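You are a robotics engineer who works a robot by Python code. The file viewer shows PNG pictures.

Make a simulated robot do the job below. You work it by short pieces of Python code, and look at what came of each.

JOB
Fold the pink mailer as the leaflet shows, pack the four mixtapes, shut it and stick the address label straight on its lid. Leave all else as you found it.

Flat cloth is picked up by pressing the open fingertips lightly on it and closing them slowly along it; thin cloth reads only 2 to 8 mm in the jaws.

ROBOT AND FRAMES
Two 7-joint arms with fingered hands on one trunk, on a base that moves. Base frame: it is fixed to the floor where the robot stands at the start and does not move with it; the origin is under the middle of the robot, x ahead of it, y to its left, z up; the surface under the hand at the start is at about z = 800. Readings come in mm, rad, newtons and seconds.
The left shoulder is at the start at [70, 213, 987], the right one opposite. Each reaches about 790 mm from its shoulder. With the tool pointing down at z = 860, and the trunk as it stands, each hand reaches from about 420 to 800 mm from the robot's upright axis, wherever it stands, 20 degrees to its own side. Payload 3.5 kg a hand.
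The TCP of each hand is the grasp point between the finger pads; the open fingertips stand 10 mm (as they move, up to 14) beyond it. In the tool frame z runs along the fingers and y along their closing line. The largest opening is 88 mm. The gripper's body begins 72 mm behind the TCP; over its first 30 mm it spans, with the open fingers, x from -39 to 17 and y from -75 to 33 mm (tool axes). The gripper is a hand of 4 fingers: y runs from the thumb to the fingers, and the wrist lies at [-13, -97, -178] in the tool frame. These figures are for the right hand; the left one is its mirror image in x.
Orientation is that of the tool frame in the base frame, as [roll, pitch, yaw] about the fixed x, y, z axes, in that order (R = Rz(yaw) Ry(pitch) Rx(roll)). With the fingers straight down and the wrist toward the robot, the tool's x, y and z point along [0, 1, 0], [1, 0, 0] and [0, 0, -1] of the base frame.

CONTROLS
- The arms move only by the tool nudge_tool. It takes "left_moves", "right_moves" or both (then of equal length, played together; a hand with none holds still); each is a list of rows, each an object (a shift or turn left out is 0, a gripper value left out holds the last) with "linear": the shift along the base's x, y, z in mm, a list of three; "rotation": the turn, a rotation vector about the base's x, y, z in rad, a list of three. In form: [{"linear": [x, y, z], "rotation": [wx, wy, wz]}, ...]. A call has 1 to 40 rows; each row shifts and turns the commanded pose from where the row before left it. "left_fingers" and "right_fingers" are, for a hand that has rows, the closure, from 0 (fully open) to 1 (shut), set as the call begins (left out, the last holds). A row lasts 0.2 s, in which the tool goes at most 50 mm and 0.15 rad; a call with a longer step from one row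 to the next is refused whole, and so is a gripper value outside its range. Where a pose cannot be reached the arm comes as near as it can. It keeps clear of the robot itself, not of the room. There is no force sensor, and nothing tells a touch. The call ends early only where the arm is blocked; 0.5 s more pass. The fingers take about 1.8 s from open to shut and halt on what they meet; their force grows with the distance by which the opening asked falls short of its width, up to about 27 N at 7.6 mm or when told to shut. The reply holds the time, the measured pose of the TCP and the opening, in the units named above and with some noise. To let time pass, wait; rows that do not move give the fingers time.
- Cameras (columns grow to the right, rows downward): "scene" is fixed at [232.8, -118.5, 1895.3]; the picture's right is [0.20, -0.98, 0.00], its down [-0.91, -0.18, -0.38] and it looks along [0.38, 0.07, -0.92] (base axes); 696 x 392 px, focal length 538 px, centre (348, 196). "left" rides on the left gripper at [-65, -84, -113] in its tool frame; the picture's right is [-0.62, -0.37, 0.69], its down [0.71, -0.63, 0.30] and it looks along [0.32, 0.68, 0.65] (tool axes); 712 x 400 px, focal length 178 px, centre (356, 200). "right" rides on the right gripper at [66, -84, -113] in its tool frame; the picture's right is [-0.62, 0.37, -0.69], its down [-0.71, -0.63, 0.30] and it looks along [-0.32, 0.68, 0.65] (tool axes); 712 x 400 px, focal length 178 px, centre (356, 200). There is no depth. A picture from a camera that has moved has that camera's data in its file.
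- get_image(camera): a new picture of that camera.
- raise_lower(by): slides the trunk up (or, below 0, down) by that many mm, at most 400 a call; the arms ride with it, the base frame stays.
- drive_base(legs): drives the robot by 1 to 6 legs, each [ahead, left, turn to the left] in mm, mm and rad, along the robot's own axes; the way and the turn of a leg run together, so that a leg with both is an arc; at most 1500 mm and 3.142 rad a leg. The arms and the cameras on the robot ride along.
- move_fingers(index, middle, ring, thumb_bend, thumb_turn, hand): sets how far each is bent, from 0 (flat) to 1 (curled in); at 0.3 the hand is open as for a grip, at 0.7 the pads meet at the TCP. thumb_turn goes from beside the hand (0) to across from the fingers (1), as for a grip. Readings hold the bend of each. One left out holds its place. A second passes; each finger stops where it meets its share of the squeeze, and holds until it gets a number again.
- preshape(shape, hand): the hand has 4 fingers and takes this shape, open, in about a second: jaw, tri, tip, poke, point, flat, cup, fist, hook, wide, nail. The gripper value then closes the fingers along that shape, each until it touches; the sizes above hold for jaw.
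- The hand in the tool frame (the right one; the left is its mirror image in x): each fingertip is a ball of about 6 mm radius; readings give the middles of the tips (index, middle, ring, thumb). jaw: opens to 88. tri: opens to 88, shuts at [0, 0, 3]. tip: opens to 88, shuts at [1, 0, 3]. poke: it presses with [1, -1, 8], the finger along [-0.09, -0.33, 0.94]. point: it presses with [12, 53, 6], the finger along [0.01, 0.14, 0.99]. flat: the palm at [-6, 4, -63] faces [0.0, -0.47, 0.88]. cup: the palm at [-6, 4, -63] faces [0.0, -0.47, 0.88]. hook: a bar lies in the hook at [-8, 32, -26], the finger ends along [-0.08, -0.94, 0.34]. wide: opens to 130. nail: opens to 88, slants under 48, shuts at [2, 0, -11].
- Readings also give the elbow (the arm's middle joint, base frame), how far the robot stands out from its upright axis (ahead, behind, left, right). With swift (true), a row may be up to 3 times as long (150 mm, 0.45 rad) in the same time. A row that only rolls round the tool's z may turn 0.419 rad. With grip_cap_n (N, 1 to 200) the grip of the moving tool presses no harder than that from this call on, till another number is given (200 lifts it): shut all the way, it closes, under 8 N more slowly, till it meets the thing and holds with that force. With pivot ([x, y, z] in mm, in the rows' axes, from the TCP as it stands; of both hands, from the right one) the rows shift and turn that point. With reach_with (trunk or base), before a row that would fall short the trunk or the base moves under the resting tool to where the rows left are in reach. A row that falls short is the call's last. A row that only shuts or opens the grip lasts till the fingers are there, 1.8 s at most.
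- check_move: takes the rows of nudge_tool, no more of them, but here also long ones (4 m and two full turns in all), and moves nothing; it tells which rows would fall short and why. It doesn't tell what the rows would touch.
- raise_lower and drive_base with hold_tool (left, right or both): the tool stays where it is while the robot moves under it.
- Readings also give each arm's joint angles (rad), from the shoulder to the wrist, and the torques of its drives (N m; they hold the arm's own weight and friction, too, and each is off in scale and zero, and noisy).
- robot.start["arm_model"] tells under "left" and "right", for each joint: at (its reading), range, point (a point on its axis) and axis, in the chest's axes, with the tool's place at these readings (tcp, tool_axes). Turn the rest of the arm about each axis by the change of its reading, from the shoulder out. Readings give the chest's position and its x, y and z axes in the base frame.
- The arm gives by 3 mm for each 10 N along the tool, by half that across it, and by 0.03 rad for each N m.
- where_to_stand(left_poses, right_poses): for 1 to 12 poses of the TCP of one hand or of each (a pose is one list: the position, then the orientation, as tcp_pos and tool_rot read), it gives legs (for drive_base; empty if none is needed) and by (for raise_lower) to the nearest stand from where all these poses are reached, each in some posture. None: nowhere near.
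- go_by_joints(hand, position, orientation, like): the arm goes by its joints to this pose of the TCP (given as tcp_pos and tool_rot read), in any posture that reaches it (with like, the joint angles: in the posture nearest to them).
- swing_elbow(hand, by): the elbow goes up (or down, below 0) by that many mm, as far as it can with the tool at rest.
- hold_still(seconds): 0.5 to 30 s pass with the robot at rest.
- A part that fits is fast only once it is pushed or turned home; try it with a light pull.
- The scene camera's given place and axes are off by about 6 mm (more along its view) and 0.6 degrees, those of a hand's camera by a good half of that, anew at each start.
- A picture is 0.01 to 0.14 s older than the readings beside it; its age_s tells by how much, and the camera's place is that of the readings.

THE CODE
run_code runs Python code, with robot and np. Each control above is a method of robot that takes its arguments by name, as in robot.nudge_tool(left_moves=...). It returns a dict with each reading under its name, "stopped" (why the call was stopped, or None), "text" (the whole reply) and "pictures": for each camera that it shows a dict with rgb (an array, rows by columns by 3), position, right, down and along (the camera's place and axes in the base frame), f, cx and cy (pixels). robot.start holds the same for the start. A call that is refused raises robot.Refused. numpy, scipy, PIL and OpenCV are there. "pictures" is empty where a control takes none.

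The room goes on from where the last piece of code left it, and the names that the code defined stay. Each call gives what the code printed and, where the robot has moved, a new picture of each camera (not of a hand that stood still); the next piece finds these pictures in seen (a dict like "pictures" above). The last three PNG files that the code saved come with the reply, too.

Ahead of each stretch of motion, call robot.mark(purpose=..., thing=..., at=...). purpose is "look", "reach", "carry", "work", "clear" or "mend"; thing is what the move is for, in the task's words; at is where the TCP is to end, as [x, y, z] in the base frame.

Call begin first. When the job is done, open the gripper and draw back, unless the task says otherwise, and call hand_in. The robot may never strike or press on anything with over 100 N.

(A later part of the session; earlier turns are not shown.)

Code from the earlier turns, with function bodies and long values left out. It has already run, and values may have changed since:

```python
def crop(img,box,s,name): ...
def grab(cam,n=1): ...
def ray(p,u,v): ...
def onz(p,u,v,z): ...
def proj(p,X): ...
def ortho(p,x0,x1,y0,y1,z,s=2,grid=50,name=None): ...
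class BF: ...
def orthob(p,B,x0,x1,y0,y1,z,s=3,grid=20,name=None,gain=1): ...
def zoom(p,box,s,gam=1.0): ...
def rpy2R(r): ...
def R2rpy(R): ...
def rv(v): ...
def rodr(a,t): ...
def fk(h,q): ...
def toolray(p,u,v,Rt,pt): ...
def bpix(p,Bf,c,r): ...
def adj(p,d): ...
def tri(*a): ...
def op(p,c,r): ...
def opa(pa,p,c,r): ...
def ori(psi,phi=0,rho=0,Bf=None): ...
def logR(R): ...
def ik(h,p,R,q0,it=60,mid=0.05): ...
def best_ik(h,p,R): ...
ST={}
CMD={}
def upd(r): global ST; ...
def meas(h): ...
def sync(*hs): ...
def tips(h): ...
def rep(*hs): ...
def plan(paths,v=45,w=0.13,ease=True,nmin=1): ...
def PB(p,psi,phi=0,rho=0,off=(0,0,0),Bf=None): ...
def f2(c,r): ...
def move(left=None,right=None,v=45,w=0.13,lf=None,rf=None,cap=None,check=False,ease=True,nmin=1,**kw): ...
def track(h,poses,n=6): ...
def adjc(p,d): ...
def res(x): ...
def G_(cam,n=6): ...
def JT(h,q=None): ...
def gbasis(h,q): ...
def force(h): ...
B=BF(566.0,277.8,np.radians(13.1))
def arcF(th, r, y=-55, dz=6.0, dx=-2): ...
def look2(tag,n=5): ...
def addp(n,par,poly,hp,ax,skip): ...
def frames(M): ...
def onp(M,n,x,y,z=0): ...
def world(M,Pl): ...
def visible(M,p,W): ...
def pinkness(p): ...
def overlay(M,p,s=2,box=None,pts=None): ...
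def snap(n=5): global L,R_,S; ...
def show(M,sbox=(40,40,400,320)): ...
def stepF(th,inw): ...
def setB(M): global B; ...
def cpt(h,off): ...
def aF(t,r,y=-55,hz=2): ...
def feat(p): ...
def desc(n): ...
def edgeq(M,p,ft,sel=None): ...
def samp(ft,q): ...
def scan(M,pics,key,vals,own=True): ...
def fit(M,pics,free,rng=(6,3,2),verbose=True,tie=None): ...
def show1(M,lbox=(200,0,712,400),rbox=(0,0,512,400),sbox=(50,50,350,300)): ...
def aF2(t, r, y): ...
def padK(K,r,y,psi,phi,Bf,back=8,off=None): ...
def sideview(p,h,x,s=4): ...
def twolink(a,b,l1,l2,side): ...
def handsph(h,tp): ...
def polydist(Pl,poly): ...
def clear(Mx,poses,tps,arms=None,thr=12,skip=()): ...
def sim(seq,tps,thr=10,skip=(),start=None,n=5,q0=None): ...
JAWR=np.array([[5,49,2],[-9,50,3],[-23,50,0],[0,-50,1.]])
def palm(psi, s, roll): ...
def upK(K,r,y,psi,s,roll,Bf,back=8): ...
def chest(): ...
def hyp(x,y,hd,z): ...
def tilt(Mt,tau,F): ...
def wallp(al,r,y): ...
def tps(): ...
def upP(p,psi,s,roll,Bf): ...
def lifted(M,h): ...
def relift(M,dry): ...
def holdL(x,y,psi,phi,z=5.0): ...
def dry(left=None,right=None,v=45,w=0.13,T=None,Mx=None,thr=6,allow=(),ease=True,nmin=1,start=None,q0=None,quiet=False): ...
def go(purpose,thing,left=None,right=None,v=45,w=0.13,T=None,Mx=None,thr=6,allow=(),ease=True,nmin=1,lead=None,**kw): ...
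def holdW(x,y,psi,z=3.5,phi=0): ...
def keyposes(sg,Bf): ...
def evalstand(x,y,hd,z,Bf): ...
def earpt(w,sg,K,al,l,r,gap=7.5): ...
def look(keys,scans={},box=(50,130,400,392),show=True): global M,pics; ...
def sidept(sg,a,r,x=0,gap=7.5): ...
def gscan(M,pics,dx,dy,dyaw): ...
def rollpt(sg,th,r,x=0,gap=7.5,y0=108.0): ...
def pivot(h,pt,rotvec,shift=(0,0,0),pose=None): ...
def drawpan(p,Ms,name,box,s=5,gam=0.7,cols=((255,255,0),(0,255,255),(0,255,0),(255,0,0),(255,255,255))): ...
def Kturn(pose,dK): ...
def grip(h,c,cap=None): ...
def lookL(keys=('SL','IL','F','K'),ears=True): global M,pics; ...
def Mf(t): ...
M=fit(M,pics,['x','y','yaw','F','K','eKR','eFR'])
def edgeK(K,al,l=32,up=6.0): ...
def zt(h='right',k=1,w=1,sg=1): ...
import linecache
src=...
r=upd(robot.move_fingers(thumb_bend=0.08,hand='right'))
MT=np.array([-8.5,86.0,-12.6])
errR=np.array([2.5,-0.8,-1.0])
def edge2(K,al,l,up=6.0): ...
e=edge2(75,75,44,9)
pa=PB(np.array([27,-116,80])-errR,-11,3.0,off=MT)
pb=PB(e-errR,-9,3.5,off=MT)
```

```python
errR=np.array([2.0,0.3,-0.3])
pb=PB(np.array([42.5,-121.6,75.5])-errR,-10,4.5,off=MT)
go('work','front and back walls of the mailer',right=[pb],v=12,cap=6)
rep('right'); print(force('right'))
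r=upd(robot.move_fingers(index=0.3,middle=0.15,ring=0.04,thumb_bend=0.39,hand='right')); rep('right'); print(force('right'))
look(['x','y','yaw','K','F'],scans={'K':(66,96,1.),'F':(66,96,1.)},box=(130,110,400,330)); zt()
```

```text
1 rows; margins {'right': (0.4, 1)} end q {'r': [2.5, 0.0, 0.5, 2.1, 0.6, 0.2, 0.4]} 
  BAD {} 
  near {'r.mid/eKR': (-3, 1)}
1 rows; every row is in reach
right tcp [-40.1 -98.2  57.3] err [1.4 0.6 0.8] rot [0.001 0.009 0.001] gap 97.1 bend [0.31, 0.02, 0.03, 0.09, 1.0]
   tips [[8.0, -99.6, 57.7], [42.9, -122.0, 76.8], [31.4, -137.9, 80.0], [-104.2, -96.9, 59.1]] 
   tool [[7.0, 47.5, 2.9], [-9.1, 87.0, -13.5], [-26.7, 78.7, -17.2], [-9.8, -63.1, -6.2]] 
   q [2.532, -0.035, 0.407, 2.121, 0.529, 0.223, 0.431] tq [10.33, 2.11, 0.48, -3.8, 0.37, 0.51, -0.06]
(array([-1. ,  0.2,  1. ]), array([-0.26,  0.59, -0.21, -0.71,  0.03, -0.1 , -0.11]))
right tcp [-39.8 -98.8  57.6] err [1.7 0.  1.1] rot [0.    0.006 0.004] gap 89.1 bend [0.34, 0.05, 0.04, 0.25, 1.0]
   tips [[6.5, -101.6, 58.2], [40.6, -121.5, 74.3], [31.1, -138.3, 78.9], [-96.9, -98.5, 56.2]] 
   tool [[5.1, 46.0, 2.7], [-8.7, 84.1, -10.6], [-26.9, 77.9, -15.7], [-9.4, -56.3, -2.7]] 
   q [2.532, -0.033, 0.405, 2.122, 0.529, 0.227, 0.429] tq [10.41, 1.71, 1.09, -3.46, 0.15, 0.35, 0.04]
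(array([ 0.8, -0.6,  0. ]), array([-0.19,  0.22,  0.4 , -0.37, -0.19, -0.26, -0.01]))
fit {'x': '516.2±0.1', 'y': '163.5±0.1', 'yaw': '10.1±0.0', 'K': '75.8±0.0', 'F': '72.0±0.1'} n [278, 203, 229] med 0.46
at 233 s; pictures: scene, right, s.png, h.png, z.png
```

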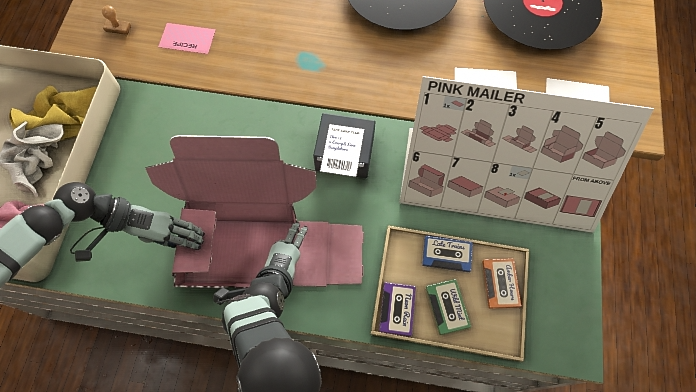

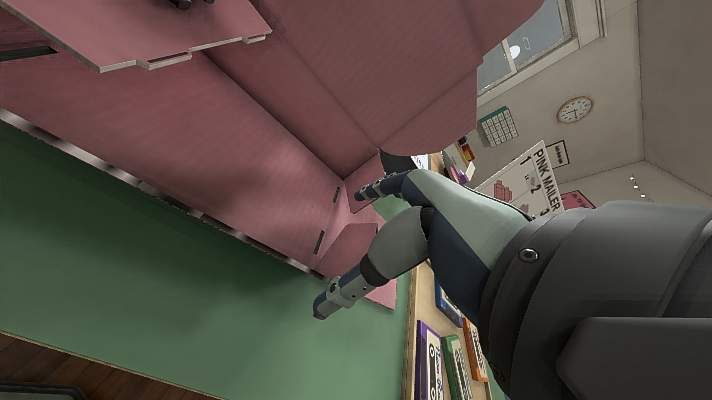

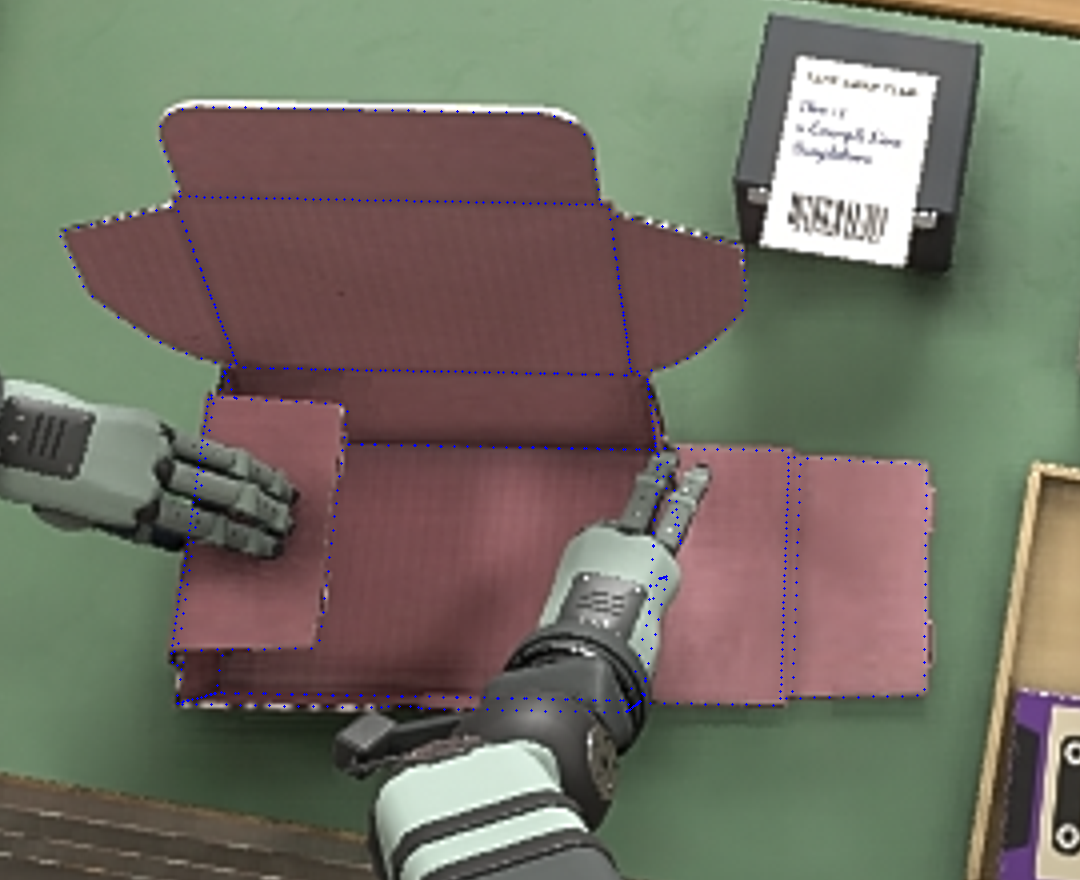

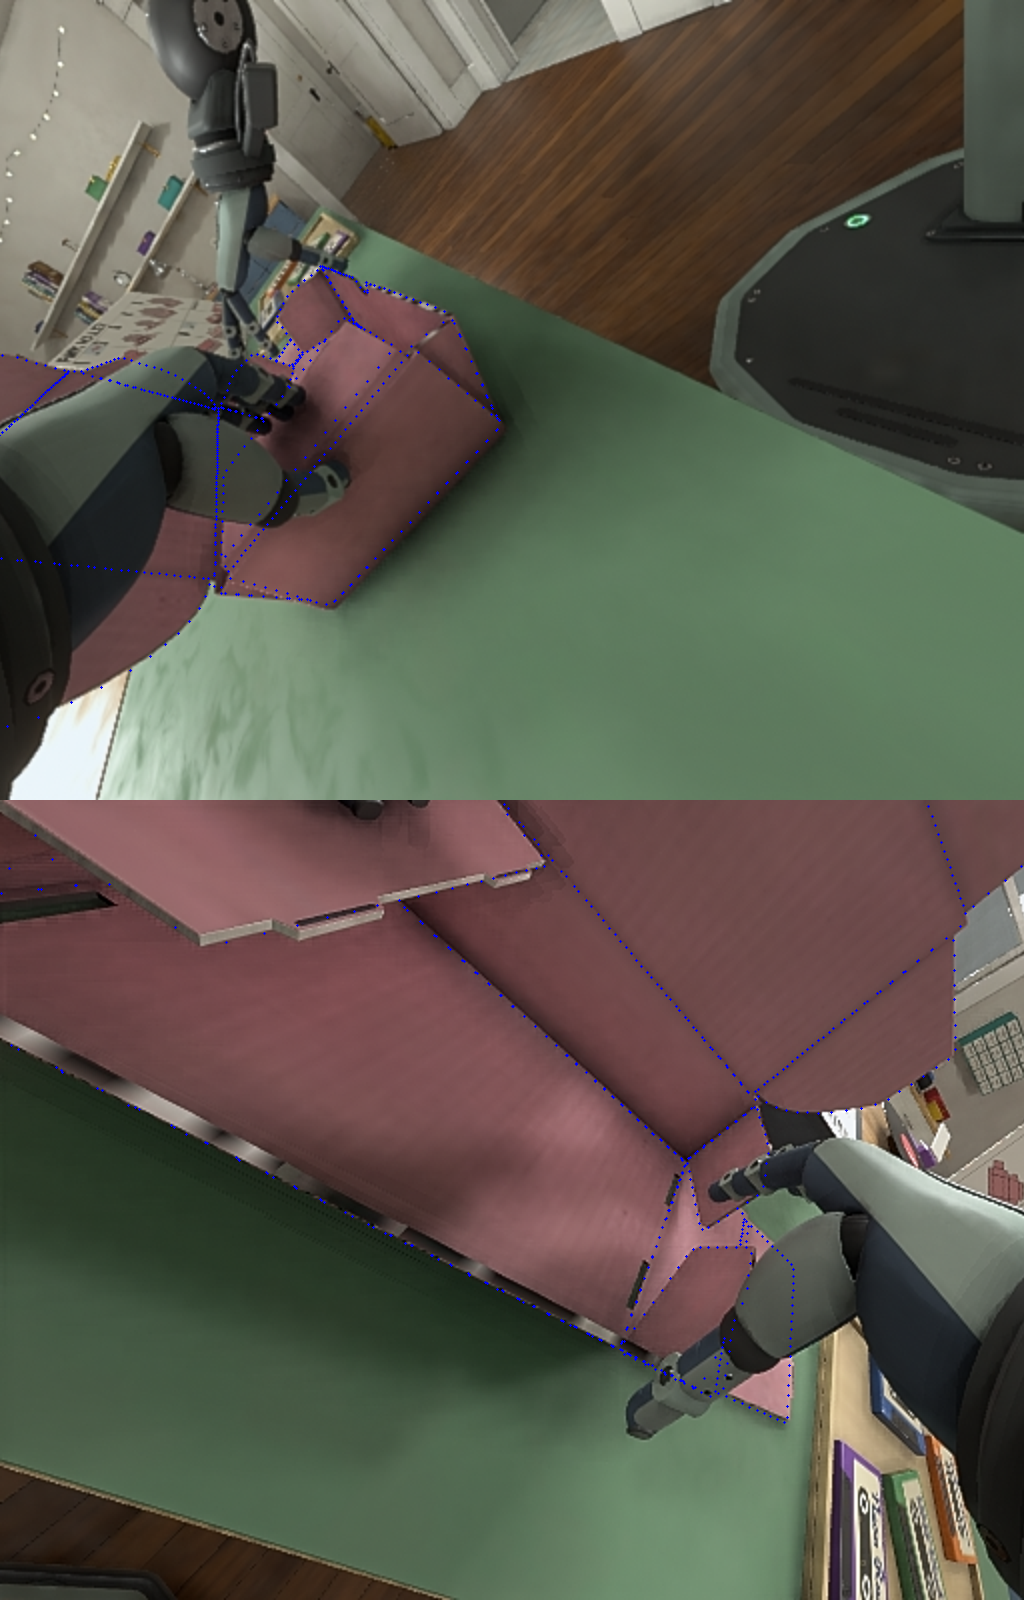

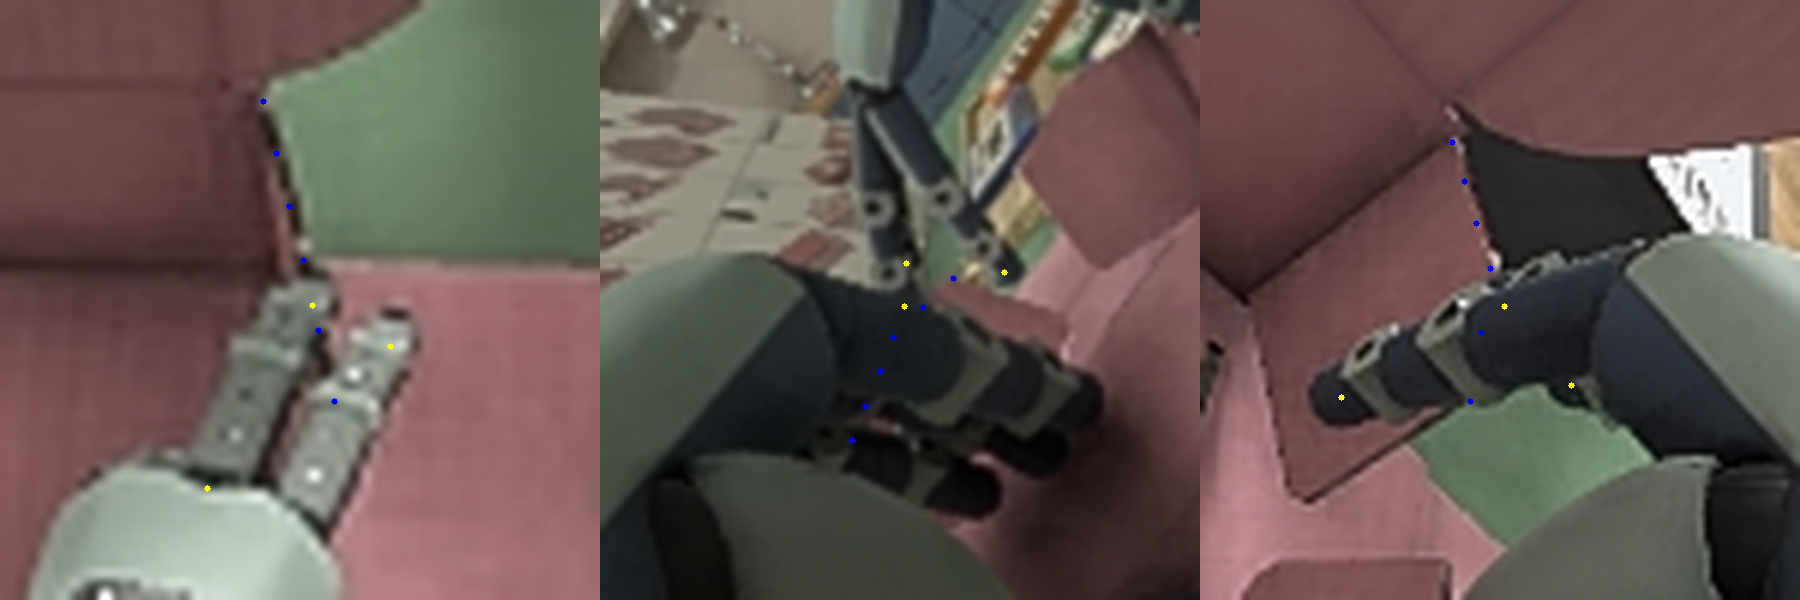

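```python
p,R=CMD['right']
thw=tips('right')[3]; axis=R@np.array([1.,0,0])
pd=pivot('right',thw,axis*np.radians(1.5),shift=B.R@np.array([-2.5,0,0]))
print(B.l(pd[0]+pd[1]@np.array(ST['right_fingertips'][1]))-B.l(p+R@np.array(ST['right_fingertips'][1])))
go('work','front and back walls of the mailer',right=[pd],v=12)
rep('right'); print(force('right'))
look(['x','y','yaw','K','F'],scans={'K':(66,96,1.),'F':(66,96,1.)},show=False); zt()
```

```text
[-2.09859255 -0.08004946 -3.60905744]
1 rows; margins {'right': (0.41, 1)} end q {'r': [2.5, 0.0, 0.5, 2.1, 0.6, 0.2, 0.4]} 
  BAD {} 
  near {'r.mid/eKR': (-5, 1)}
1 rows; every row is in reach
right tcp [-45.1 -97.5  56.6] err [1.8 0.2 1.5] rot [ 0.    -0.008 -0.001] gap 90.9 bend [0.31, 0.04, 0.04, 0.24, 1.0]
   tips [[2.8, -103.0, 57.6], [35.1, -124.6, 73.2], [24.9, -139.1, 76.9], [-101.3, -94.4, 55.2]] 
   tool [[4.1, 48.0, 1.9], [-10.7, 84.8, -11.5], [-26.9, 77.9, -15.7], [-8.0, -55.7, -2.0]] 
   q [2.532, -0.028, 0.407, 2.121, 0.525, 0.215, 0.428] tq [9.66, 1.09, 1.16, -2.51, 0.03, 0.13, 0.0]
(array([ 1.6, -0.6,  1.4]), array([-0.93, -0.37,  0.44,  0.58, -0.3 , -0.47, -0.05]))
fit {'x': '516.0±0.1', 'y': '163.4±0.1', 'yaw': '10.1±0.0', 'K': '76.8±0.0', 'F': '72.4±0.2'} n [265, 194, 230] med 0.46
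at 233 s; pictures: scene, z.png
```

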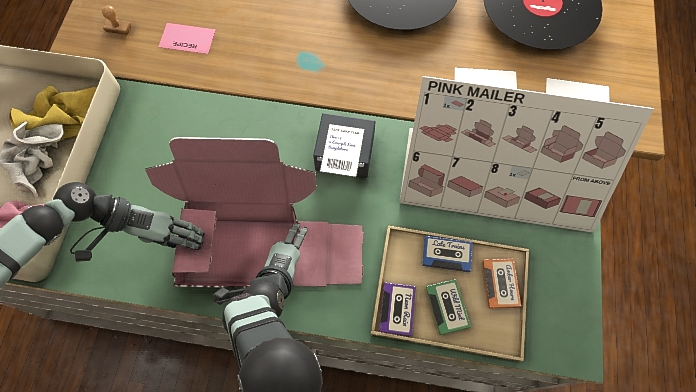

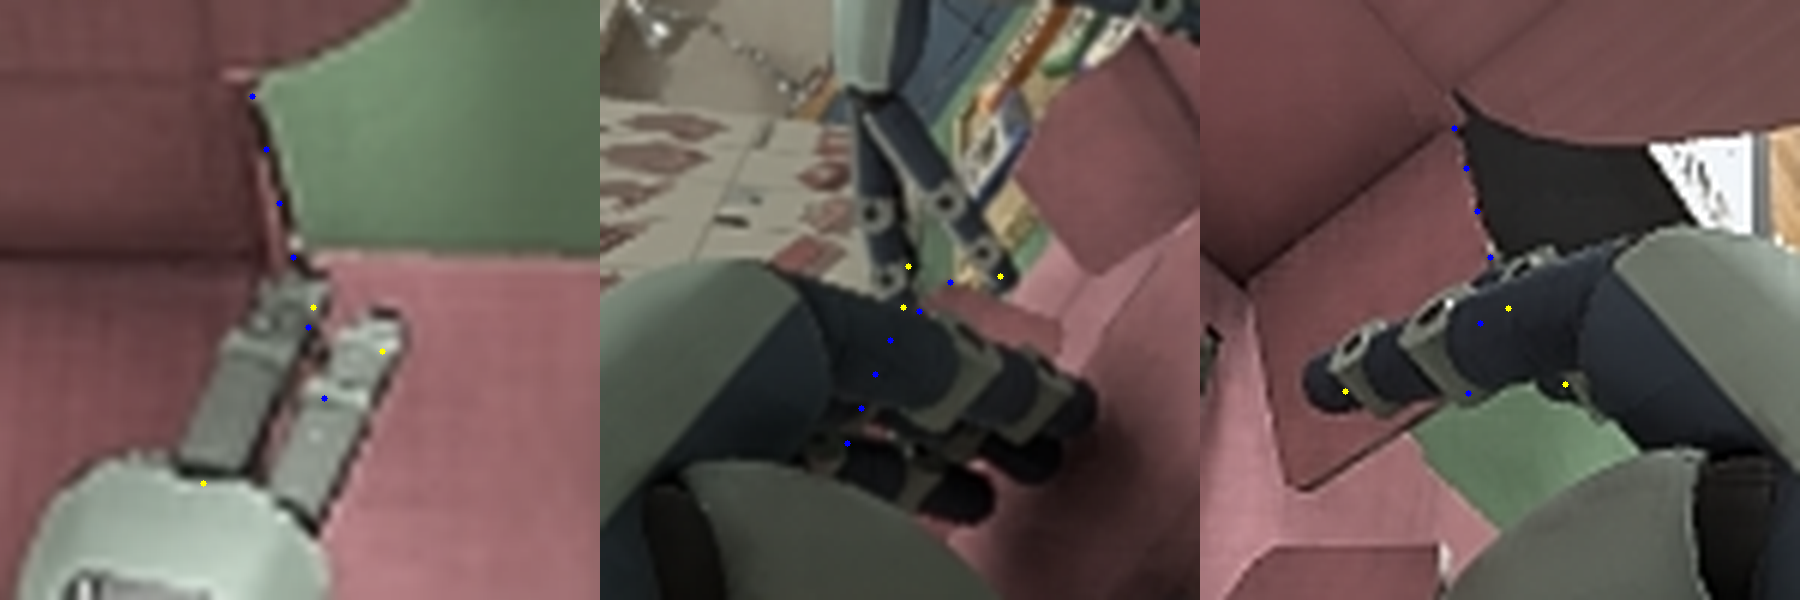

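```python
r=upd(robot.nudge_tool(right_moves=[{'linear':(B.R@np.array([-0.5,0.5,0])).tolist()}],grip_cap_n=200)); CMD['right']=(CMD['right'][0]+B.R@np.array([-0.5,0.5,0]),CMD['right'][1])
print(ST['right_bend'],ST['right_fingertips'])
r=upd(robot.move_fingers(index=0.33,middle=0.16,thumb_bend=0.39,hand='right')); rep('right'); print(force('right'))
look(['x','y','yaw','K','F'],scans={'K':(66,96,1.),'F':(66,96,1.)},show=False); zt()
```

```text
[0.3, 0.04, 0.04, 0.22, 1.0] [[4.6, 49.9, 1.8], [-10.7, 84.8, -11.5], [-26.9, 77.9, -15.7], [-8.8, -54.8, -0.8]]
right tcp [-45.4 -97.   53.7] err [ 1.9  0.2 -1.4] rot [-0.001  0.001  0.002] gap 68.8 bend [0.33, 0.16, 0.04, 0.33, 1.0]
   tips [[2.1, -102.2, 53.5], [20.2, -119.2, 57.1], [24.9, -138.3, 73.4], [-83.2, -94.4, 50.3]] 
   tool [[4.1, 47.5, 2.6], [-9.1, 68.7, 0.2], [-26.9, 77.9, -15.7], [-4.8, -37.7, 1.5]] 
   q [2.525, -0.031, 0.407, 2.117, 0.525, 0.208, 0.426] tq [11.21, 2.16, 0.87, -3.72, 0.3, 0.31, -0.06]
(array([ 1.7, -0. , -2.1]), array([ 0.57,  0.68,  0.15, -0.66, -0.03, -0.28, -0.11]))
fit {'x': '522.1±0.1', 'y': '163.6±0.1', 'yaw': '13.1±0.0', 'K': '73.4±0.1', 'F': '76.2±0.1'} n [265, 148, 250] med 0.45
at 235 s; pictures: scene, right, z.png
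```

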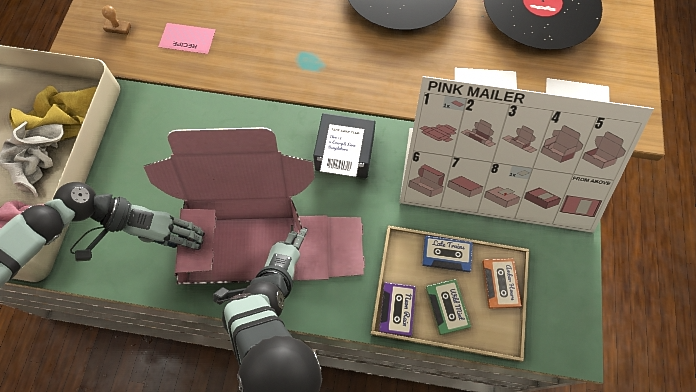

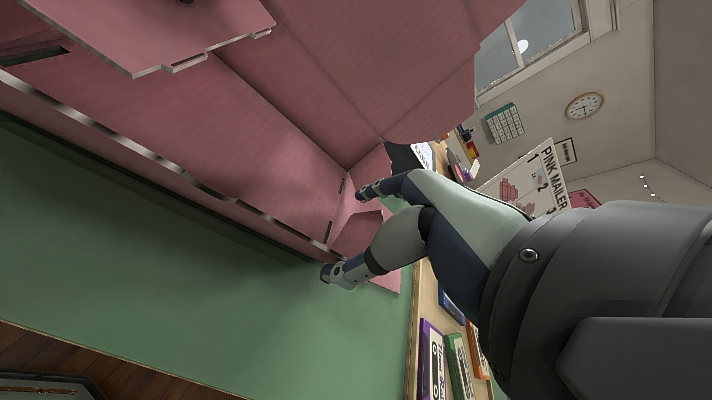

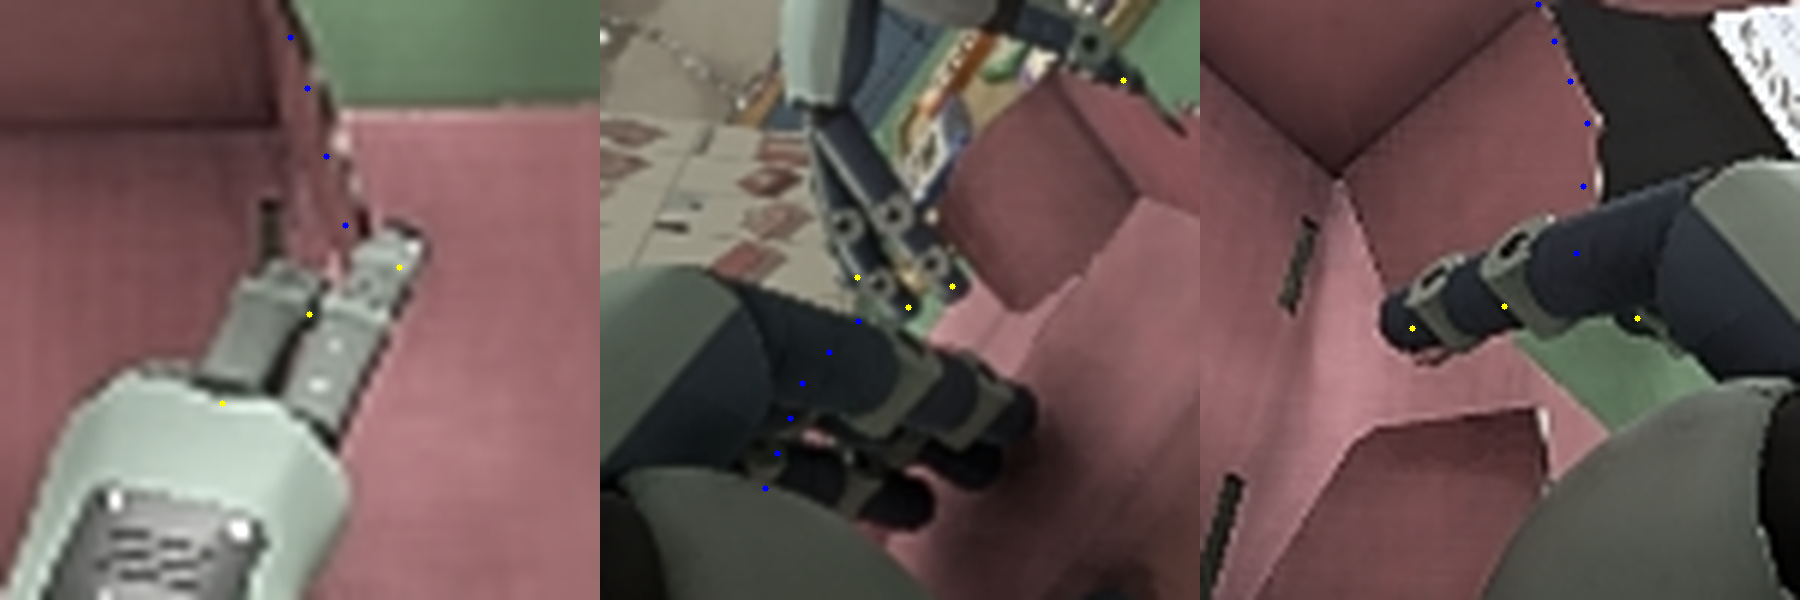

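```python
look(['x','y','yaw','K','F','eKR','eFR'],show=False)
print(B.l(tips('right')).round(1))
MT=np.array([-9.2,86.1,-12.3]); TT=np.array([-6.5,-50,0.5])
Tr=np.array([[4.1,47.5,2.6],MT,[-26.9,77.9,-15.7],TT])
def hookpose(K,al,psi,thz,l=35,up=3.0,err=(2,0,0)):
    e=edgeK(K,al,l=l,up=up)-np.array(err,float)
    f=lambda phi:(lambda P:B.l(P[0]+P[1]@TT)[2]+err[2]-thz)(PB(e,psi,phi,off=MT))
    from scipy.optimize import brentq
    phi=brentq(f,-25,25); P=PB(e,psi,phi,off=MT)
    return P,phi,(B.l(P[0]+P[1]@TT)+np.array(err)).round(1)
seq=[(74,72,-8,88,35,16),(74,72,-8,78,35,3),(81,75,-8,77,35,3),(89,78,-7,73,35,3),(89,78,-7,59,35,3),(89,78,-16,58,35,3),(89,78,-25,57,35,3),(89,78,-33,57,35,3)]
W=[]
for s in seq:
    P,phi,th=hookpose(*s); W.append(P); print(s,round(phi,1),th)
dry(right=W,v=15,T={'right':Tr})
move(right=W,v=15,check=True)
```

```text
fit {'x': '522.1±0.1', 'y': '163.6±0.1', 'yaw': '13.2±0.0', 'K': '73.2±0.1', 'F': '76.2±0.1', 'eKR': '66.5±0.7', 'eFR': '78.3±0.5'} n [283, 148, 267] med 0.48
[[  -9.5 -100.9   53.5]
 [   7.6 -118.9   57.1]
 [  11.3 -138.2   73.4]
 [ -94.2  -88.5   50.3]]
(74, 72, -8, 88, 35, 16) -5.8 [-76.5 -97.9  88. ]
(74, 72, -8, 78, 35, 3) -6.9 [-80.  -97.9  78. ]
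(81, 75, -8, 77, 35, 3) -7.4 [-89.4 -96.2  77. ]
(89, 78, -7, 73, 35, 3) -7.3 [-99.8 -96.7  73. ]
(89, 78, -7, 59, 35, 3) -1.4 [-99.6 -96.8  59. ]
(89, 78, -16, 58, 35, 3) -1.0 [-94.8 -75.9  58. ]
(89, 78, -25, 57, 35, 3) -0.6 [-86.9 -56.1  57. ]
(89, 78, -33, 57, 35, 3) -0.6 [-77.3 -39.6  57. ]
11 rows; margins {'right': (0.42, 11)} end q {'r': [2.3, 0.0, 0.8, 1.8, 1.1, -0.0, 0.6]} 
  BAD {} 
  near {'r.thumb/F': (-7, 10), 'r.rng/eKR': (-1, 7), 'r.mid/eKR': (1, 4)}
11 rows; every row is in reach
at 235 s; pictures: scene
```

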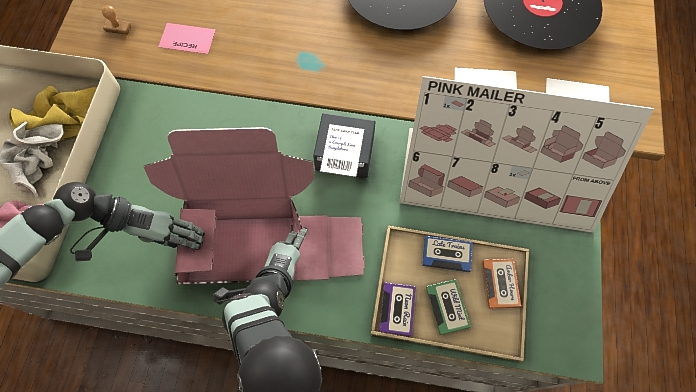

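```python
p,R=CMD['right']
pa=(p+B.R@np.array([-6,1,14.]),R); pb=(p+B.R@np.array([-2,2,32.]),ori(-12,0,0,B))
go('mend','back wall of the mailer',right=[pa,pb],v=20)
r=upd(robot.move_fingers(middle=0.03,ring=0.03,thumb_bend=0.26,hand='right')); rep('right')
look(['x','y','yaw','K','F','eKR','eFR'],scans={'K':(66,80,1.),'F':(64,80,1.)},show=False)
TT=np.array([-6.5,-53.5,-0.5])
P,phi,th=hookpose(M['K'],M['eKR'],-8,82,35,10.5); print(phi,th)
go('reach','back-right ear of the mailer',right=[P],v=20)
rep('right'); print(force('right'))
look(['x','y','yaw','K','F','eKR'],show=False); zt()
print(B.l(tips('right')).round(1), edgeK(M['K'],M['eKR'],35,0))
```

```text
2 rows; margins {'right': (0.38, 1)} end q {'r': [2.6, 0.1, 0.5, 2.1, 0.6, 0.1, 0.3]} 
  BAD {} 
  near {}
2 rows; every row is in reach
right tcp [-58.3 -91.3  86. ] err [ 2.3 -0.1 -1.1] rot [-0.004 -0.002 -0.003] gap 84.1 bend [0.33, 0.03, 0.03, 0.2, 1.0]
   tips [[-10.9, -97.3, 83.5], [22.9, -118.3, 98.8], [13.4, -135.4, 103.1], [-110.4, -88.3, 86.3]] 
   tool [[4.1, 47.5, 2.6], [-9.3, 85.0, -12.5], [-28.1, 79.4, -16.8], [-8.0, -51.6, -0.4]] 
   q [2.618, 0.023, 0.415, 2.096, 0.49, 0.061, 0.321] tq [10.69, 1.17, 1.13, -4.06, 0.3, 0.41, -0.03]
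fit {'x': '521.5±0.1', 'y': '162.5±0.1', 'yaw': '13.1±0.0', 'K': '72.0±0.1', 'F': '75.9±0.1', 'eKR': '67.6±0.6', 'eFR': '78.0±0.4'} n [299, 139, 288] med 0.49
-4.9757849768172475 [ -77.7 -100.    82. ]
3 rows; margins {'right': (0.41, 1)} end q {'r': [2.5, 0.2, 0.5, 1.9, 0.6, -0.1, 0.0]} 
  BAD {} 
  near {'r.mid/eKR': (2, 3)}
3 rows; every row is in reach
right tcp [ -23.1 -101.2   74.7] err [ 3.  -0.3 -2.2] rot [-0.001  0.006  0.002] gap 84.1 bend [0.33, 0.03, 0.03, 0.21, 1.0]
   tips [[24.1, -103.7, 67.7], [60.6, -122.2, 79.3], [52.9, -140.1, 84.1], [-75.6, -101.6, 79.3]] 
   tool [[4.1, 47.5, 2.6], [-9.3, 85.0, -12.5], [-28.1, 79.4, -16.8], [-7.6, -52.2, 0.2]] 
   q [2.513, 0.072, 0.351, 1.899, 0.401, -0.082, 0.117] tq [12.88, 1.25, 1.29, -3.88, 0.08, 0.42, 0.0]
(array([ 2. ,  0.3, -3.7]), array([ 1.33,  0.78,  0.11, -0.13,  0.05, -0.06, -0.04]))
fit {'x': '521.3±0.1', 'y': '162.1±0.1', 'yaw': '13.2±0.0', 'K': '72.0±0.1', 'F': '75.9±0.1', 'eKR': '70.2±0.4'} n [255, 130, 208] med 0.44
[[  24.2 -103.3   67.7]
 [  60.7 -121.9   79.3]
 [  52.9 -139.8   84.1]
 [ -75.5 -101.    79.3]] [  56.8955593  -120.64403969   71.84391256]
at 238 s; pictures: scene, right, z.png
```

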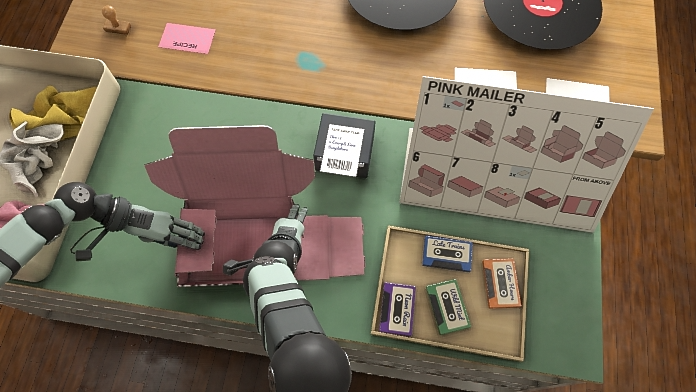

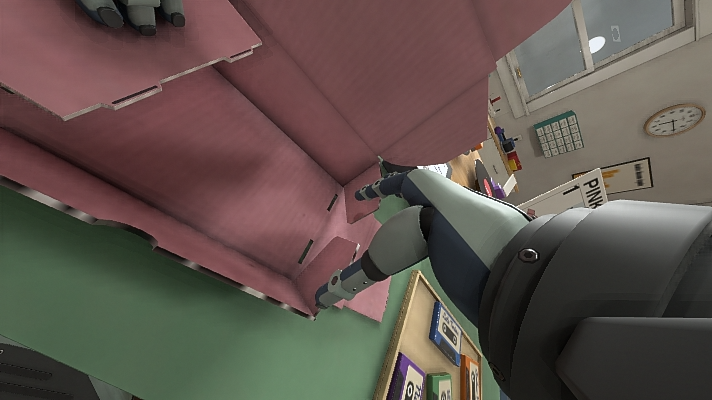

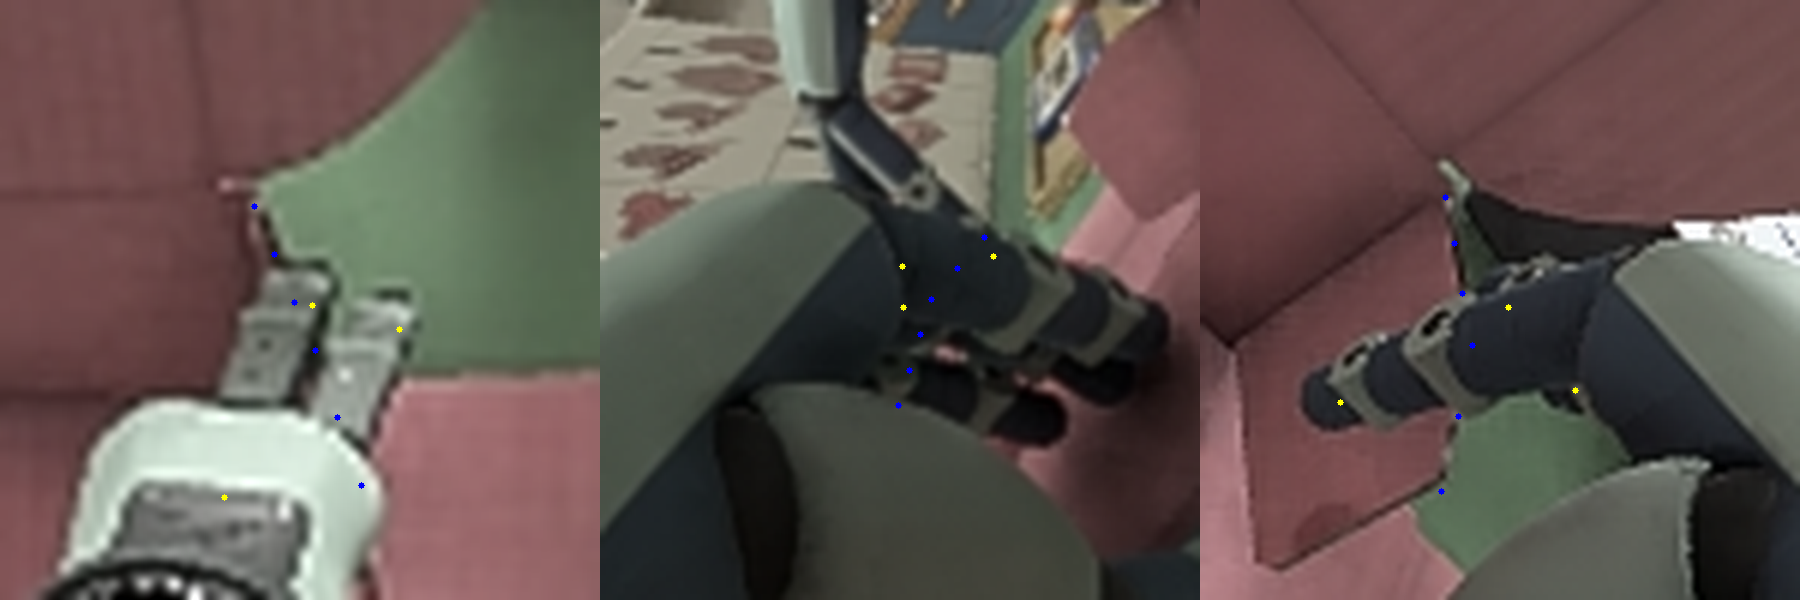

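```python
MT=np.array([-9.3,85.0,-12.5]); TT=np.array([-7.6,-52.2,0.2]); E=(3.0,1.2,-1.0)
W=[hookpose(*s,err=E)[0] for s in [(72,70.5,-8,78,34,3.3),(80,73,-8,77.5,34,3.3),(88,76,-7,75,34,3.5),(88,76,-7,60,34,3.5)]]
go('work','back wall of the mailer',right=W,v=[5,6,6,8],w=0.05)
rep('right'); print(force('right'))
look(['x','y','yaw','K','F'],scans={'K':(66,96,1.)},show=False); zt(); print(B.l(tips('right')).round(1))
```

```text
8 rows; margins {'right': (0.47, 1)} end q {'r': [2.4, 0.3, 0.6, 2.0, 0.7, 0.2, 0.1]} 
  BAD {} 
  near {'r.mid/eKR': (-5, 2), 'r.rng/eKR': (1, 7), 'r.thumb/F': (3, 2)}
8 rows; every row is in reach
right tcp [-45.5 -99.1  58.9] err [ 3.1 -0.5 -1.1] rot [-0.     0.004  0.001] gap 85.1 bend [0.33, 0.0, 0.03, 0.14, 1.0]
   tips [[2.1, -100.7, 55.0], [43.8, -119.1, 75.7], [30.4, -136.6, 73.5], [-98.4, -102.8, 61.5]] 
   tool [[4.1, 47.5, 2.6], [-9.1, 90.6, -19.3], [-28.1, 79.4, -16.8], [-10.1, -52.1, -1.2]] 
   q [2.527, 0.066, 0.356, 2.051, 0.405, 0.11, 0.168] tq [11.27, 1.46, 1.17, -3.92, 0.15, 0.3, -0.03]
(array([ 1.3,  0.3, -1.7]), array([ 0.33,  0.93,  0.07, -0.59,  0.07, -0.24, -0.07]))
fit {'x': '522.6±0.1', 'y': '161.2±0.1', 'yaw': '13.5±0.0', 'K': '80.7±0.1', 'F': '74.3±0.1'} n [193, 167, 276] med 0.56
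[[   0.4  -99.6   55. ]
 [  42.1 -118.2   75.7]
 [  28.5 -135.6   73.5]
 [-100.  -101.2   61.5]]
at 240 s; pictures: scene, right, z.png
```

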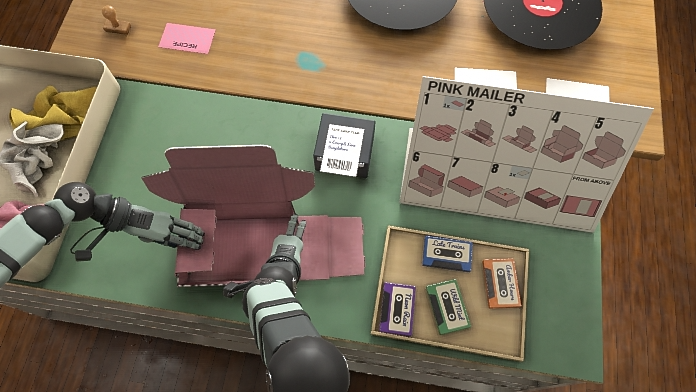

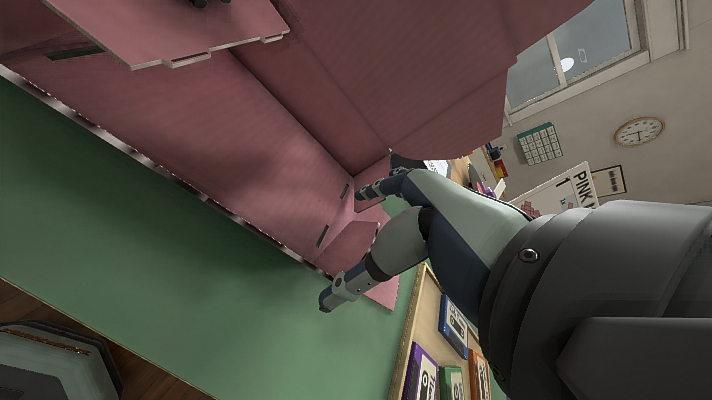

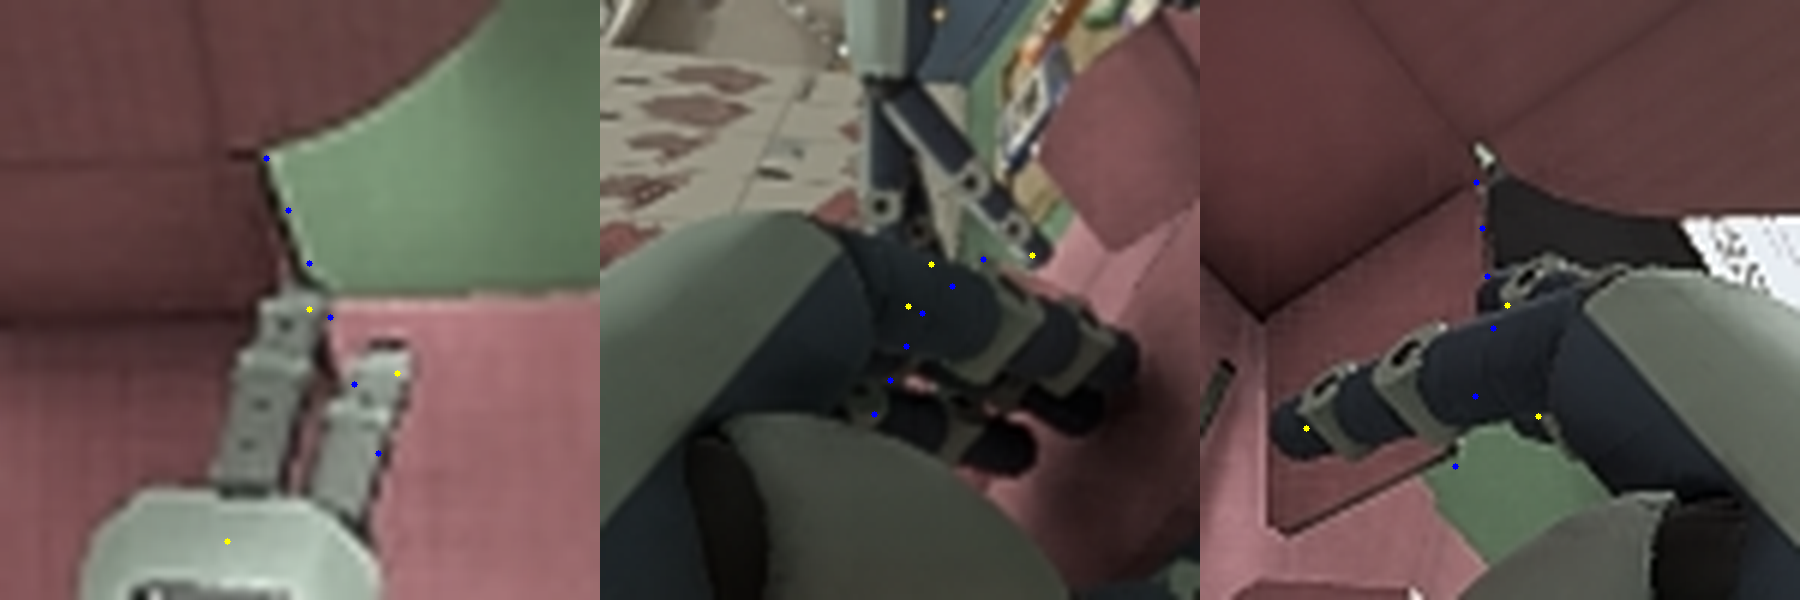

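```python
thw=tips('right')[3]; axis=CMD['right'][1]@np.array([1.,0,0])
pd=pivot('right',thw,axis*np.radians(3.3),shift=B.R@np.array([-8.0,-0.5,-2.0]))
mt=np.array(ST['right_fingertips'][1]); print(B.l(pd[0]+pd[1]@mt)-B.l(CMD['right'][0]+CMD['right'][1]@mt))
go('work','back wall of the mailer',right=[pd],v=4,w=0.03)
rep('right'); print(force('right'))
look(['x','y','yaw','K','F'],scans={'K':(66,96,1.)},show=False); zt(); print(B.l(tips('right')).round(1))
```

```text
[ -7.34006313  -0.58462413 -10.07990258]
3 rows; margins {'right': (0.46, 1)} end q {'r': [2.5, 0.2, 0.5, 2.0, 0.6, 0.1, 0.1]} 
  BAD {} 
  near {'r.rng/eKR': (-1, 3), 'r.mid/eKR': (0, 2)}
3 rows; every row is in reach
right tcp [-55.5 -98.4  53.9] err [ 2.9 -0.7 -1.3] rot [-0.001 -0.    -0.002] gap 85.1 bend [0.33, 0.03, 0.03, 0.24, 1.0]
   tips [[-8.2, -100.4, 47.5], [28.3, -118.2, 60.6], [21.8, -136.3, 64.5], [-108.2, -101.7, 59.3]] 
   tool [[4.1, 47.5, 2.6], [-8.9, 84.9, -13.6], [-27.7, 80.4, -17.1], [-10.1, -52.1, -1.2]] 
   q [2.524, 0.08, 0.353, 2.044, 0.396, 0.054, 0.152] tq [11.98, 1.15, 1.53, -3.85, 0.11, 0.33, -0.02]
(array([ 2. ,  0.2, -3.7]), array([ 1.04,  0.75,  0.37, -0.55,  0.06, -0.16, -0.06]))
fit {'x': '521.7±0.1', 'y': '161.0±0.1', 'yaw': '13.4±0.0', 'K': '76.5±0.1', 'F': '74.8±0.1'} n [266, 153, 237] med 0.45
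[[  -7.1 -100.4   47.5]
 [  29.5 -118.2   60.6]
 [  22.9 -136.3   64.5]
 [-107.1 -101.8   59.3]]
at 241 s; pictures: scene, right, z.png
```

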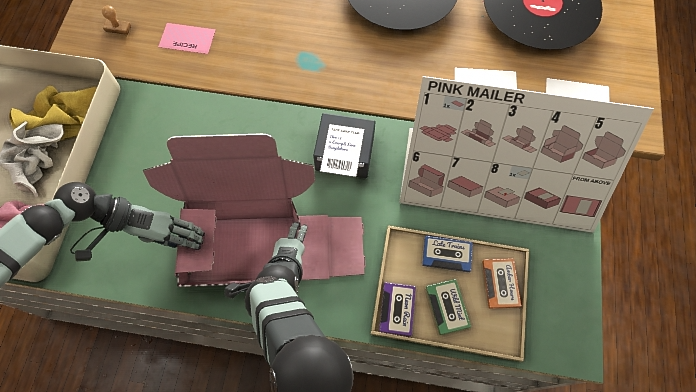

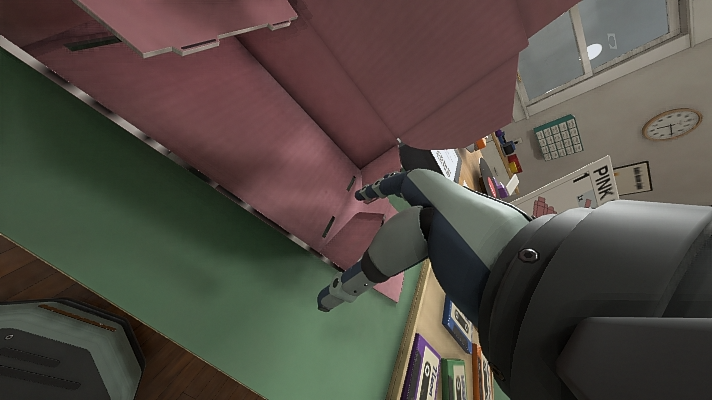

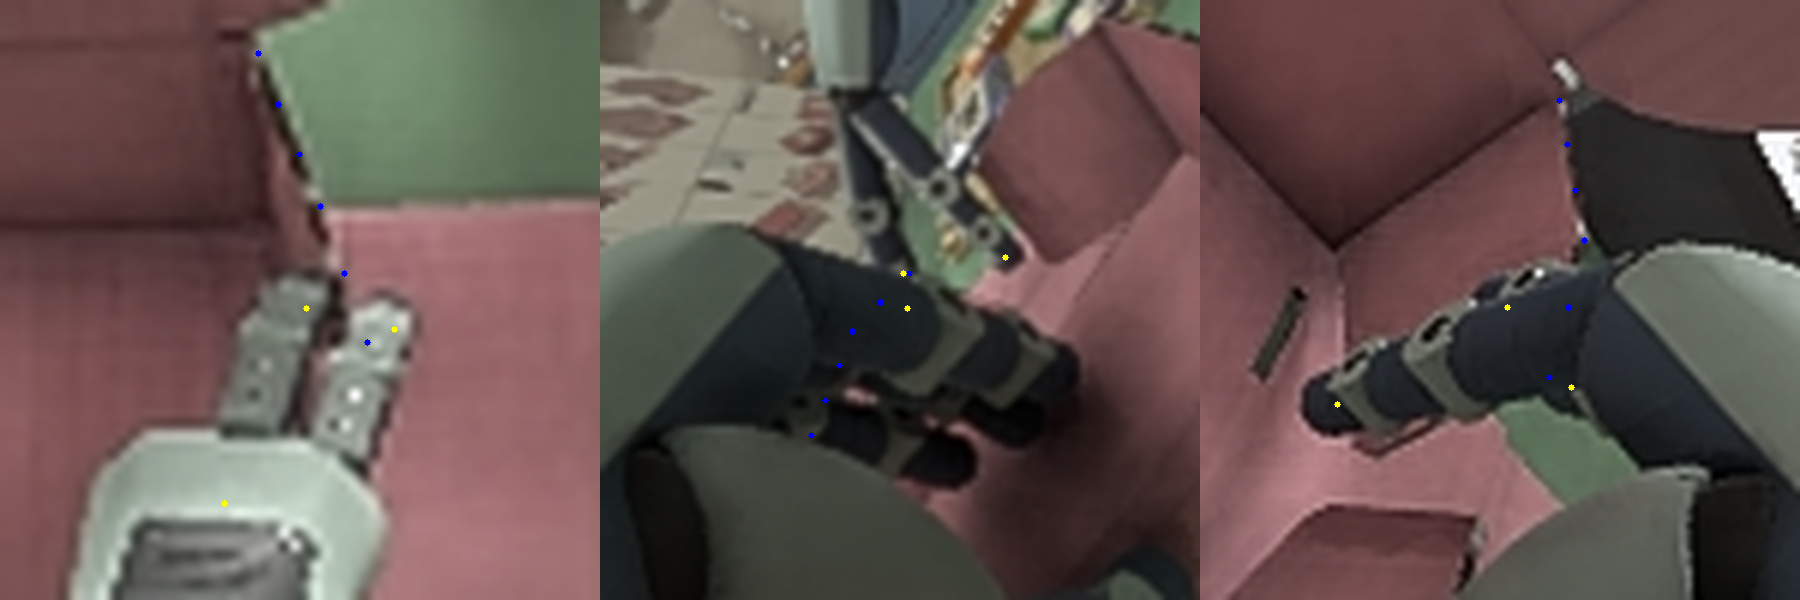

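```python
def Fpinch(F,y,r=52,psi=0):
    a=np.radians(F); return PB((-68.5-r*np.cos(a)-2.0,y,1+r*np.sin(a)+1),psi,90-F)
p,R=CMD['right']
pa=(p+B.R@np.array([-8,4,18.]),R); pb=PB((-76,-68,70),-2,6)
go('reach','front wall of the mailer',right=[pa,pb],v=22)
pc=Fpinch(M['F'],-56)
go('reach','front wall of the mailer',right=[pc],v=8,rf=0.6,cap=8,T={'right':JAWR})
rep('right')
look(['x','y','yaw','K','F'],box=(130,110,400,330))
```

```text
3 rows; margins {'right': (0.29, 3)} end q {'r': [2.5, 0.2, 0.6, 2.2, 0.6, 0.3, 0.2]} 
  BAD {} 
  near {}
3 rows; every row is in reach
4 rows; margins {'right': (0.19, 4)} end q {'r': [2.4, 0.1, 0.6, 2.3, 0.8, 0.7, 0.4]} 
  BAD {} 
  near {}
4 rows; every row is in reach
right tcp [-81.7 -56.2  51.8] err [ 2.5 -0.2 -0.4] rot [ 0.    -0.     0.003] gap 37.1 bend [0.54, 0.54, 0.54, 0.53, 1.0]
   tips [[-58.0, -51.1, 56.0], [-57.9, -65.5, 55.2], [-58.2, -78.6, 58.5], [-105.6, -56.0, 41.9]] 
   tool [[5.0, 23.9, 2.2], [-9.4, 23.8, 2.9], [-22.5, 24.3, -0.3], [0.3, -25.7, 3.3]] 
   q [2.529, -0.106, 0.442, 2.334, 0.506, 0.656, 0.419] tq [10.01, 2.63, 0.84, -2.24, 0.52, 0.57, 0.0]
fit {'x': '522.4±0.1', 'y': '162.4±0.1', 'yaw': '13.3±0.1', 'K': '72.6±0.1', 'F': '72.2±0.1'} n [274, 163, 252] med 0.44
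at 244 s; pictures: scene, right, s.png, h.png
```

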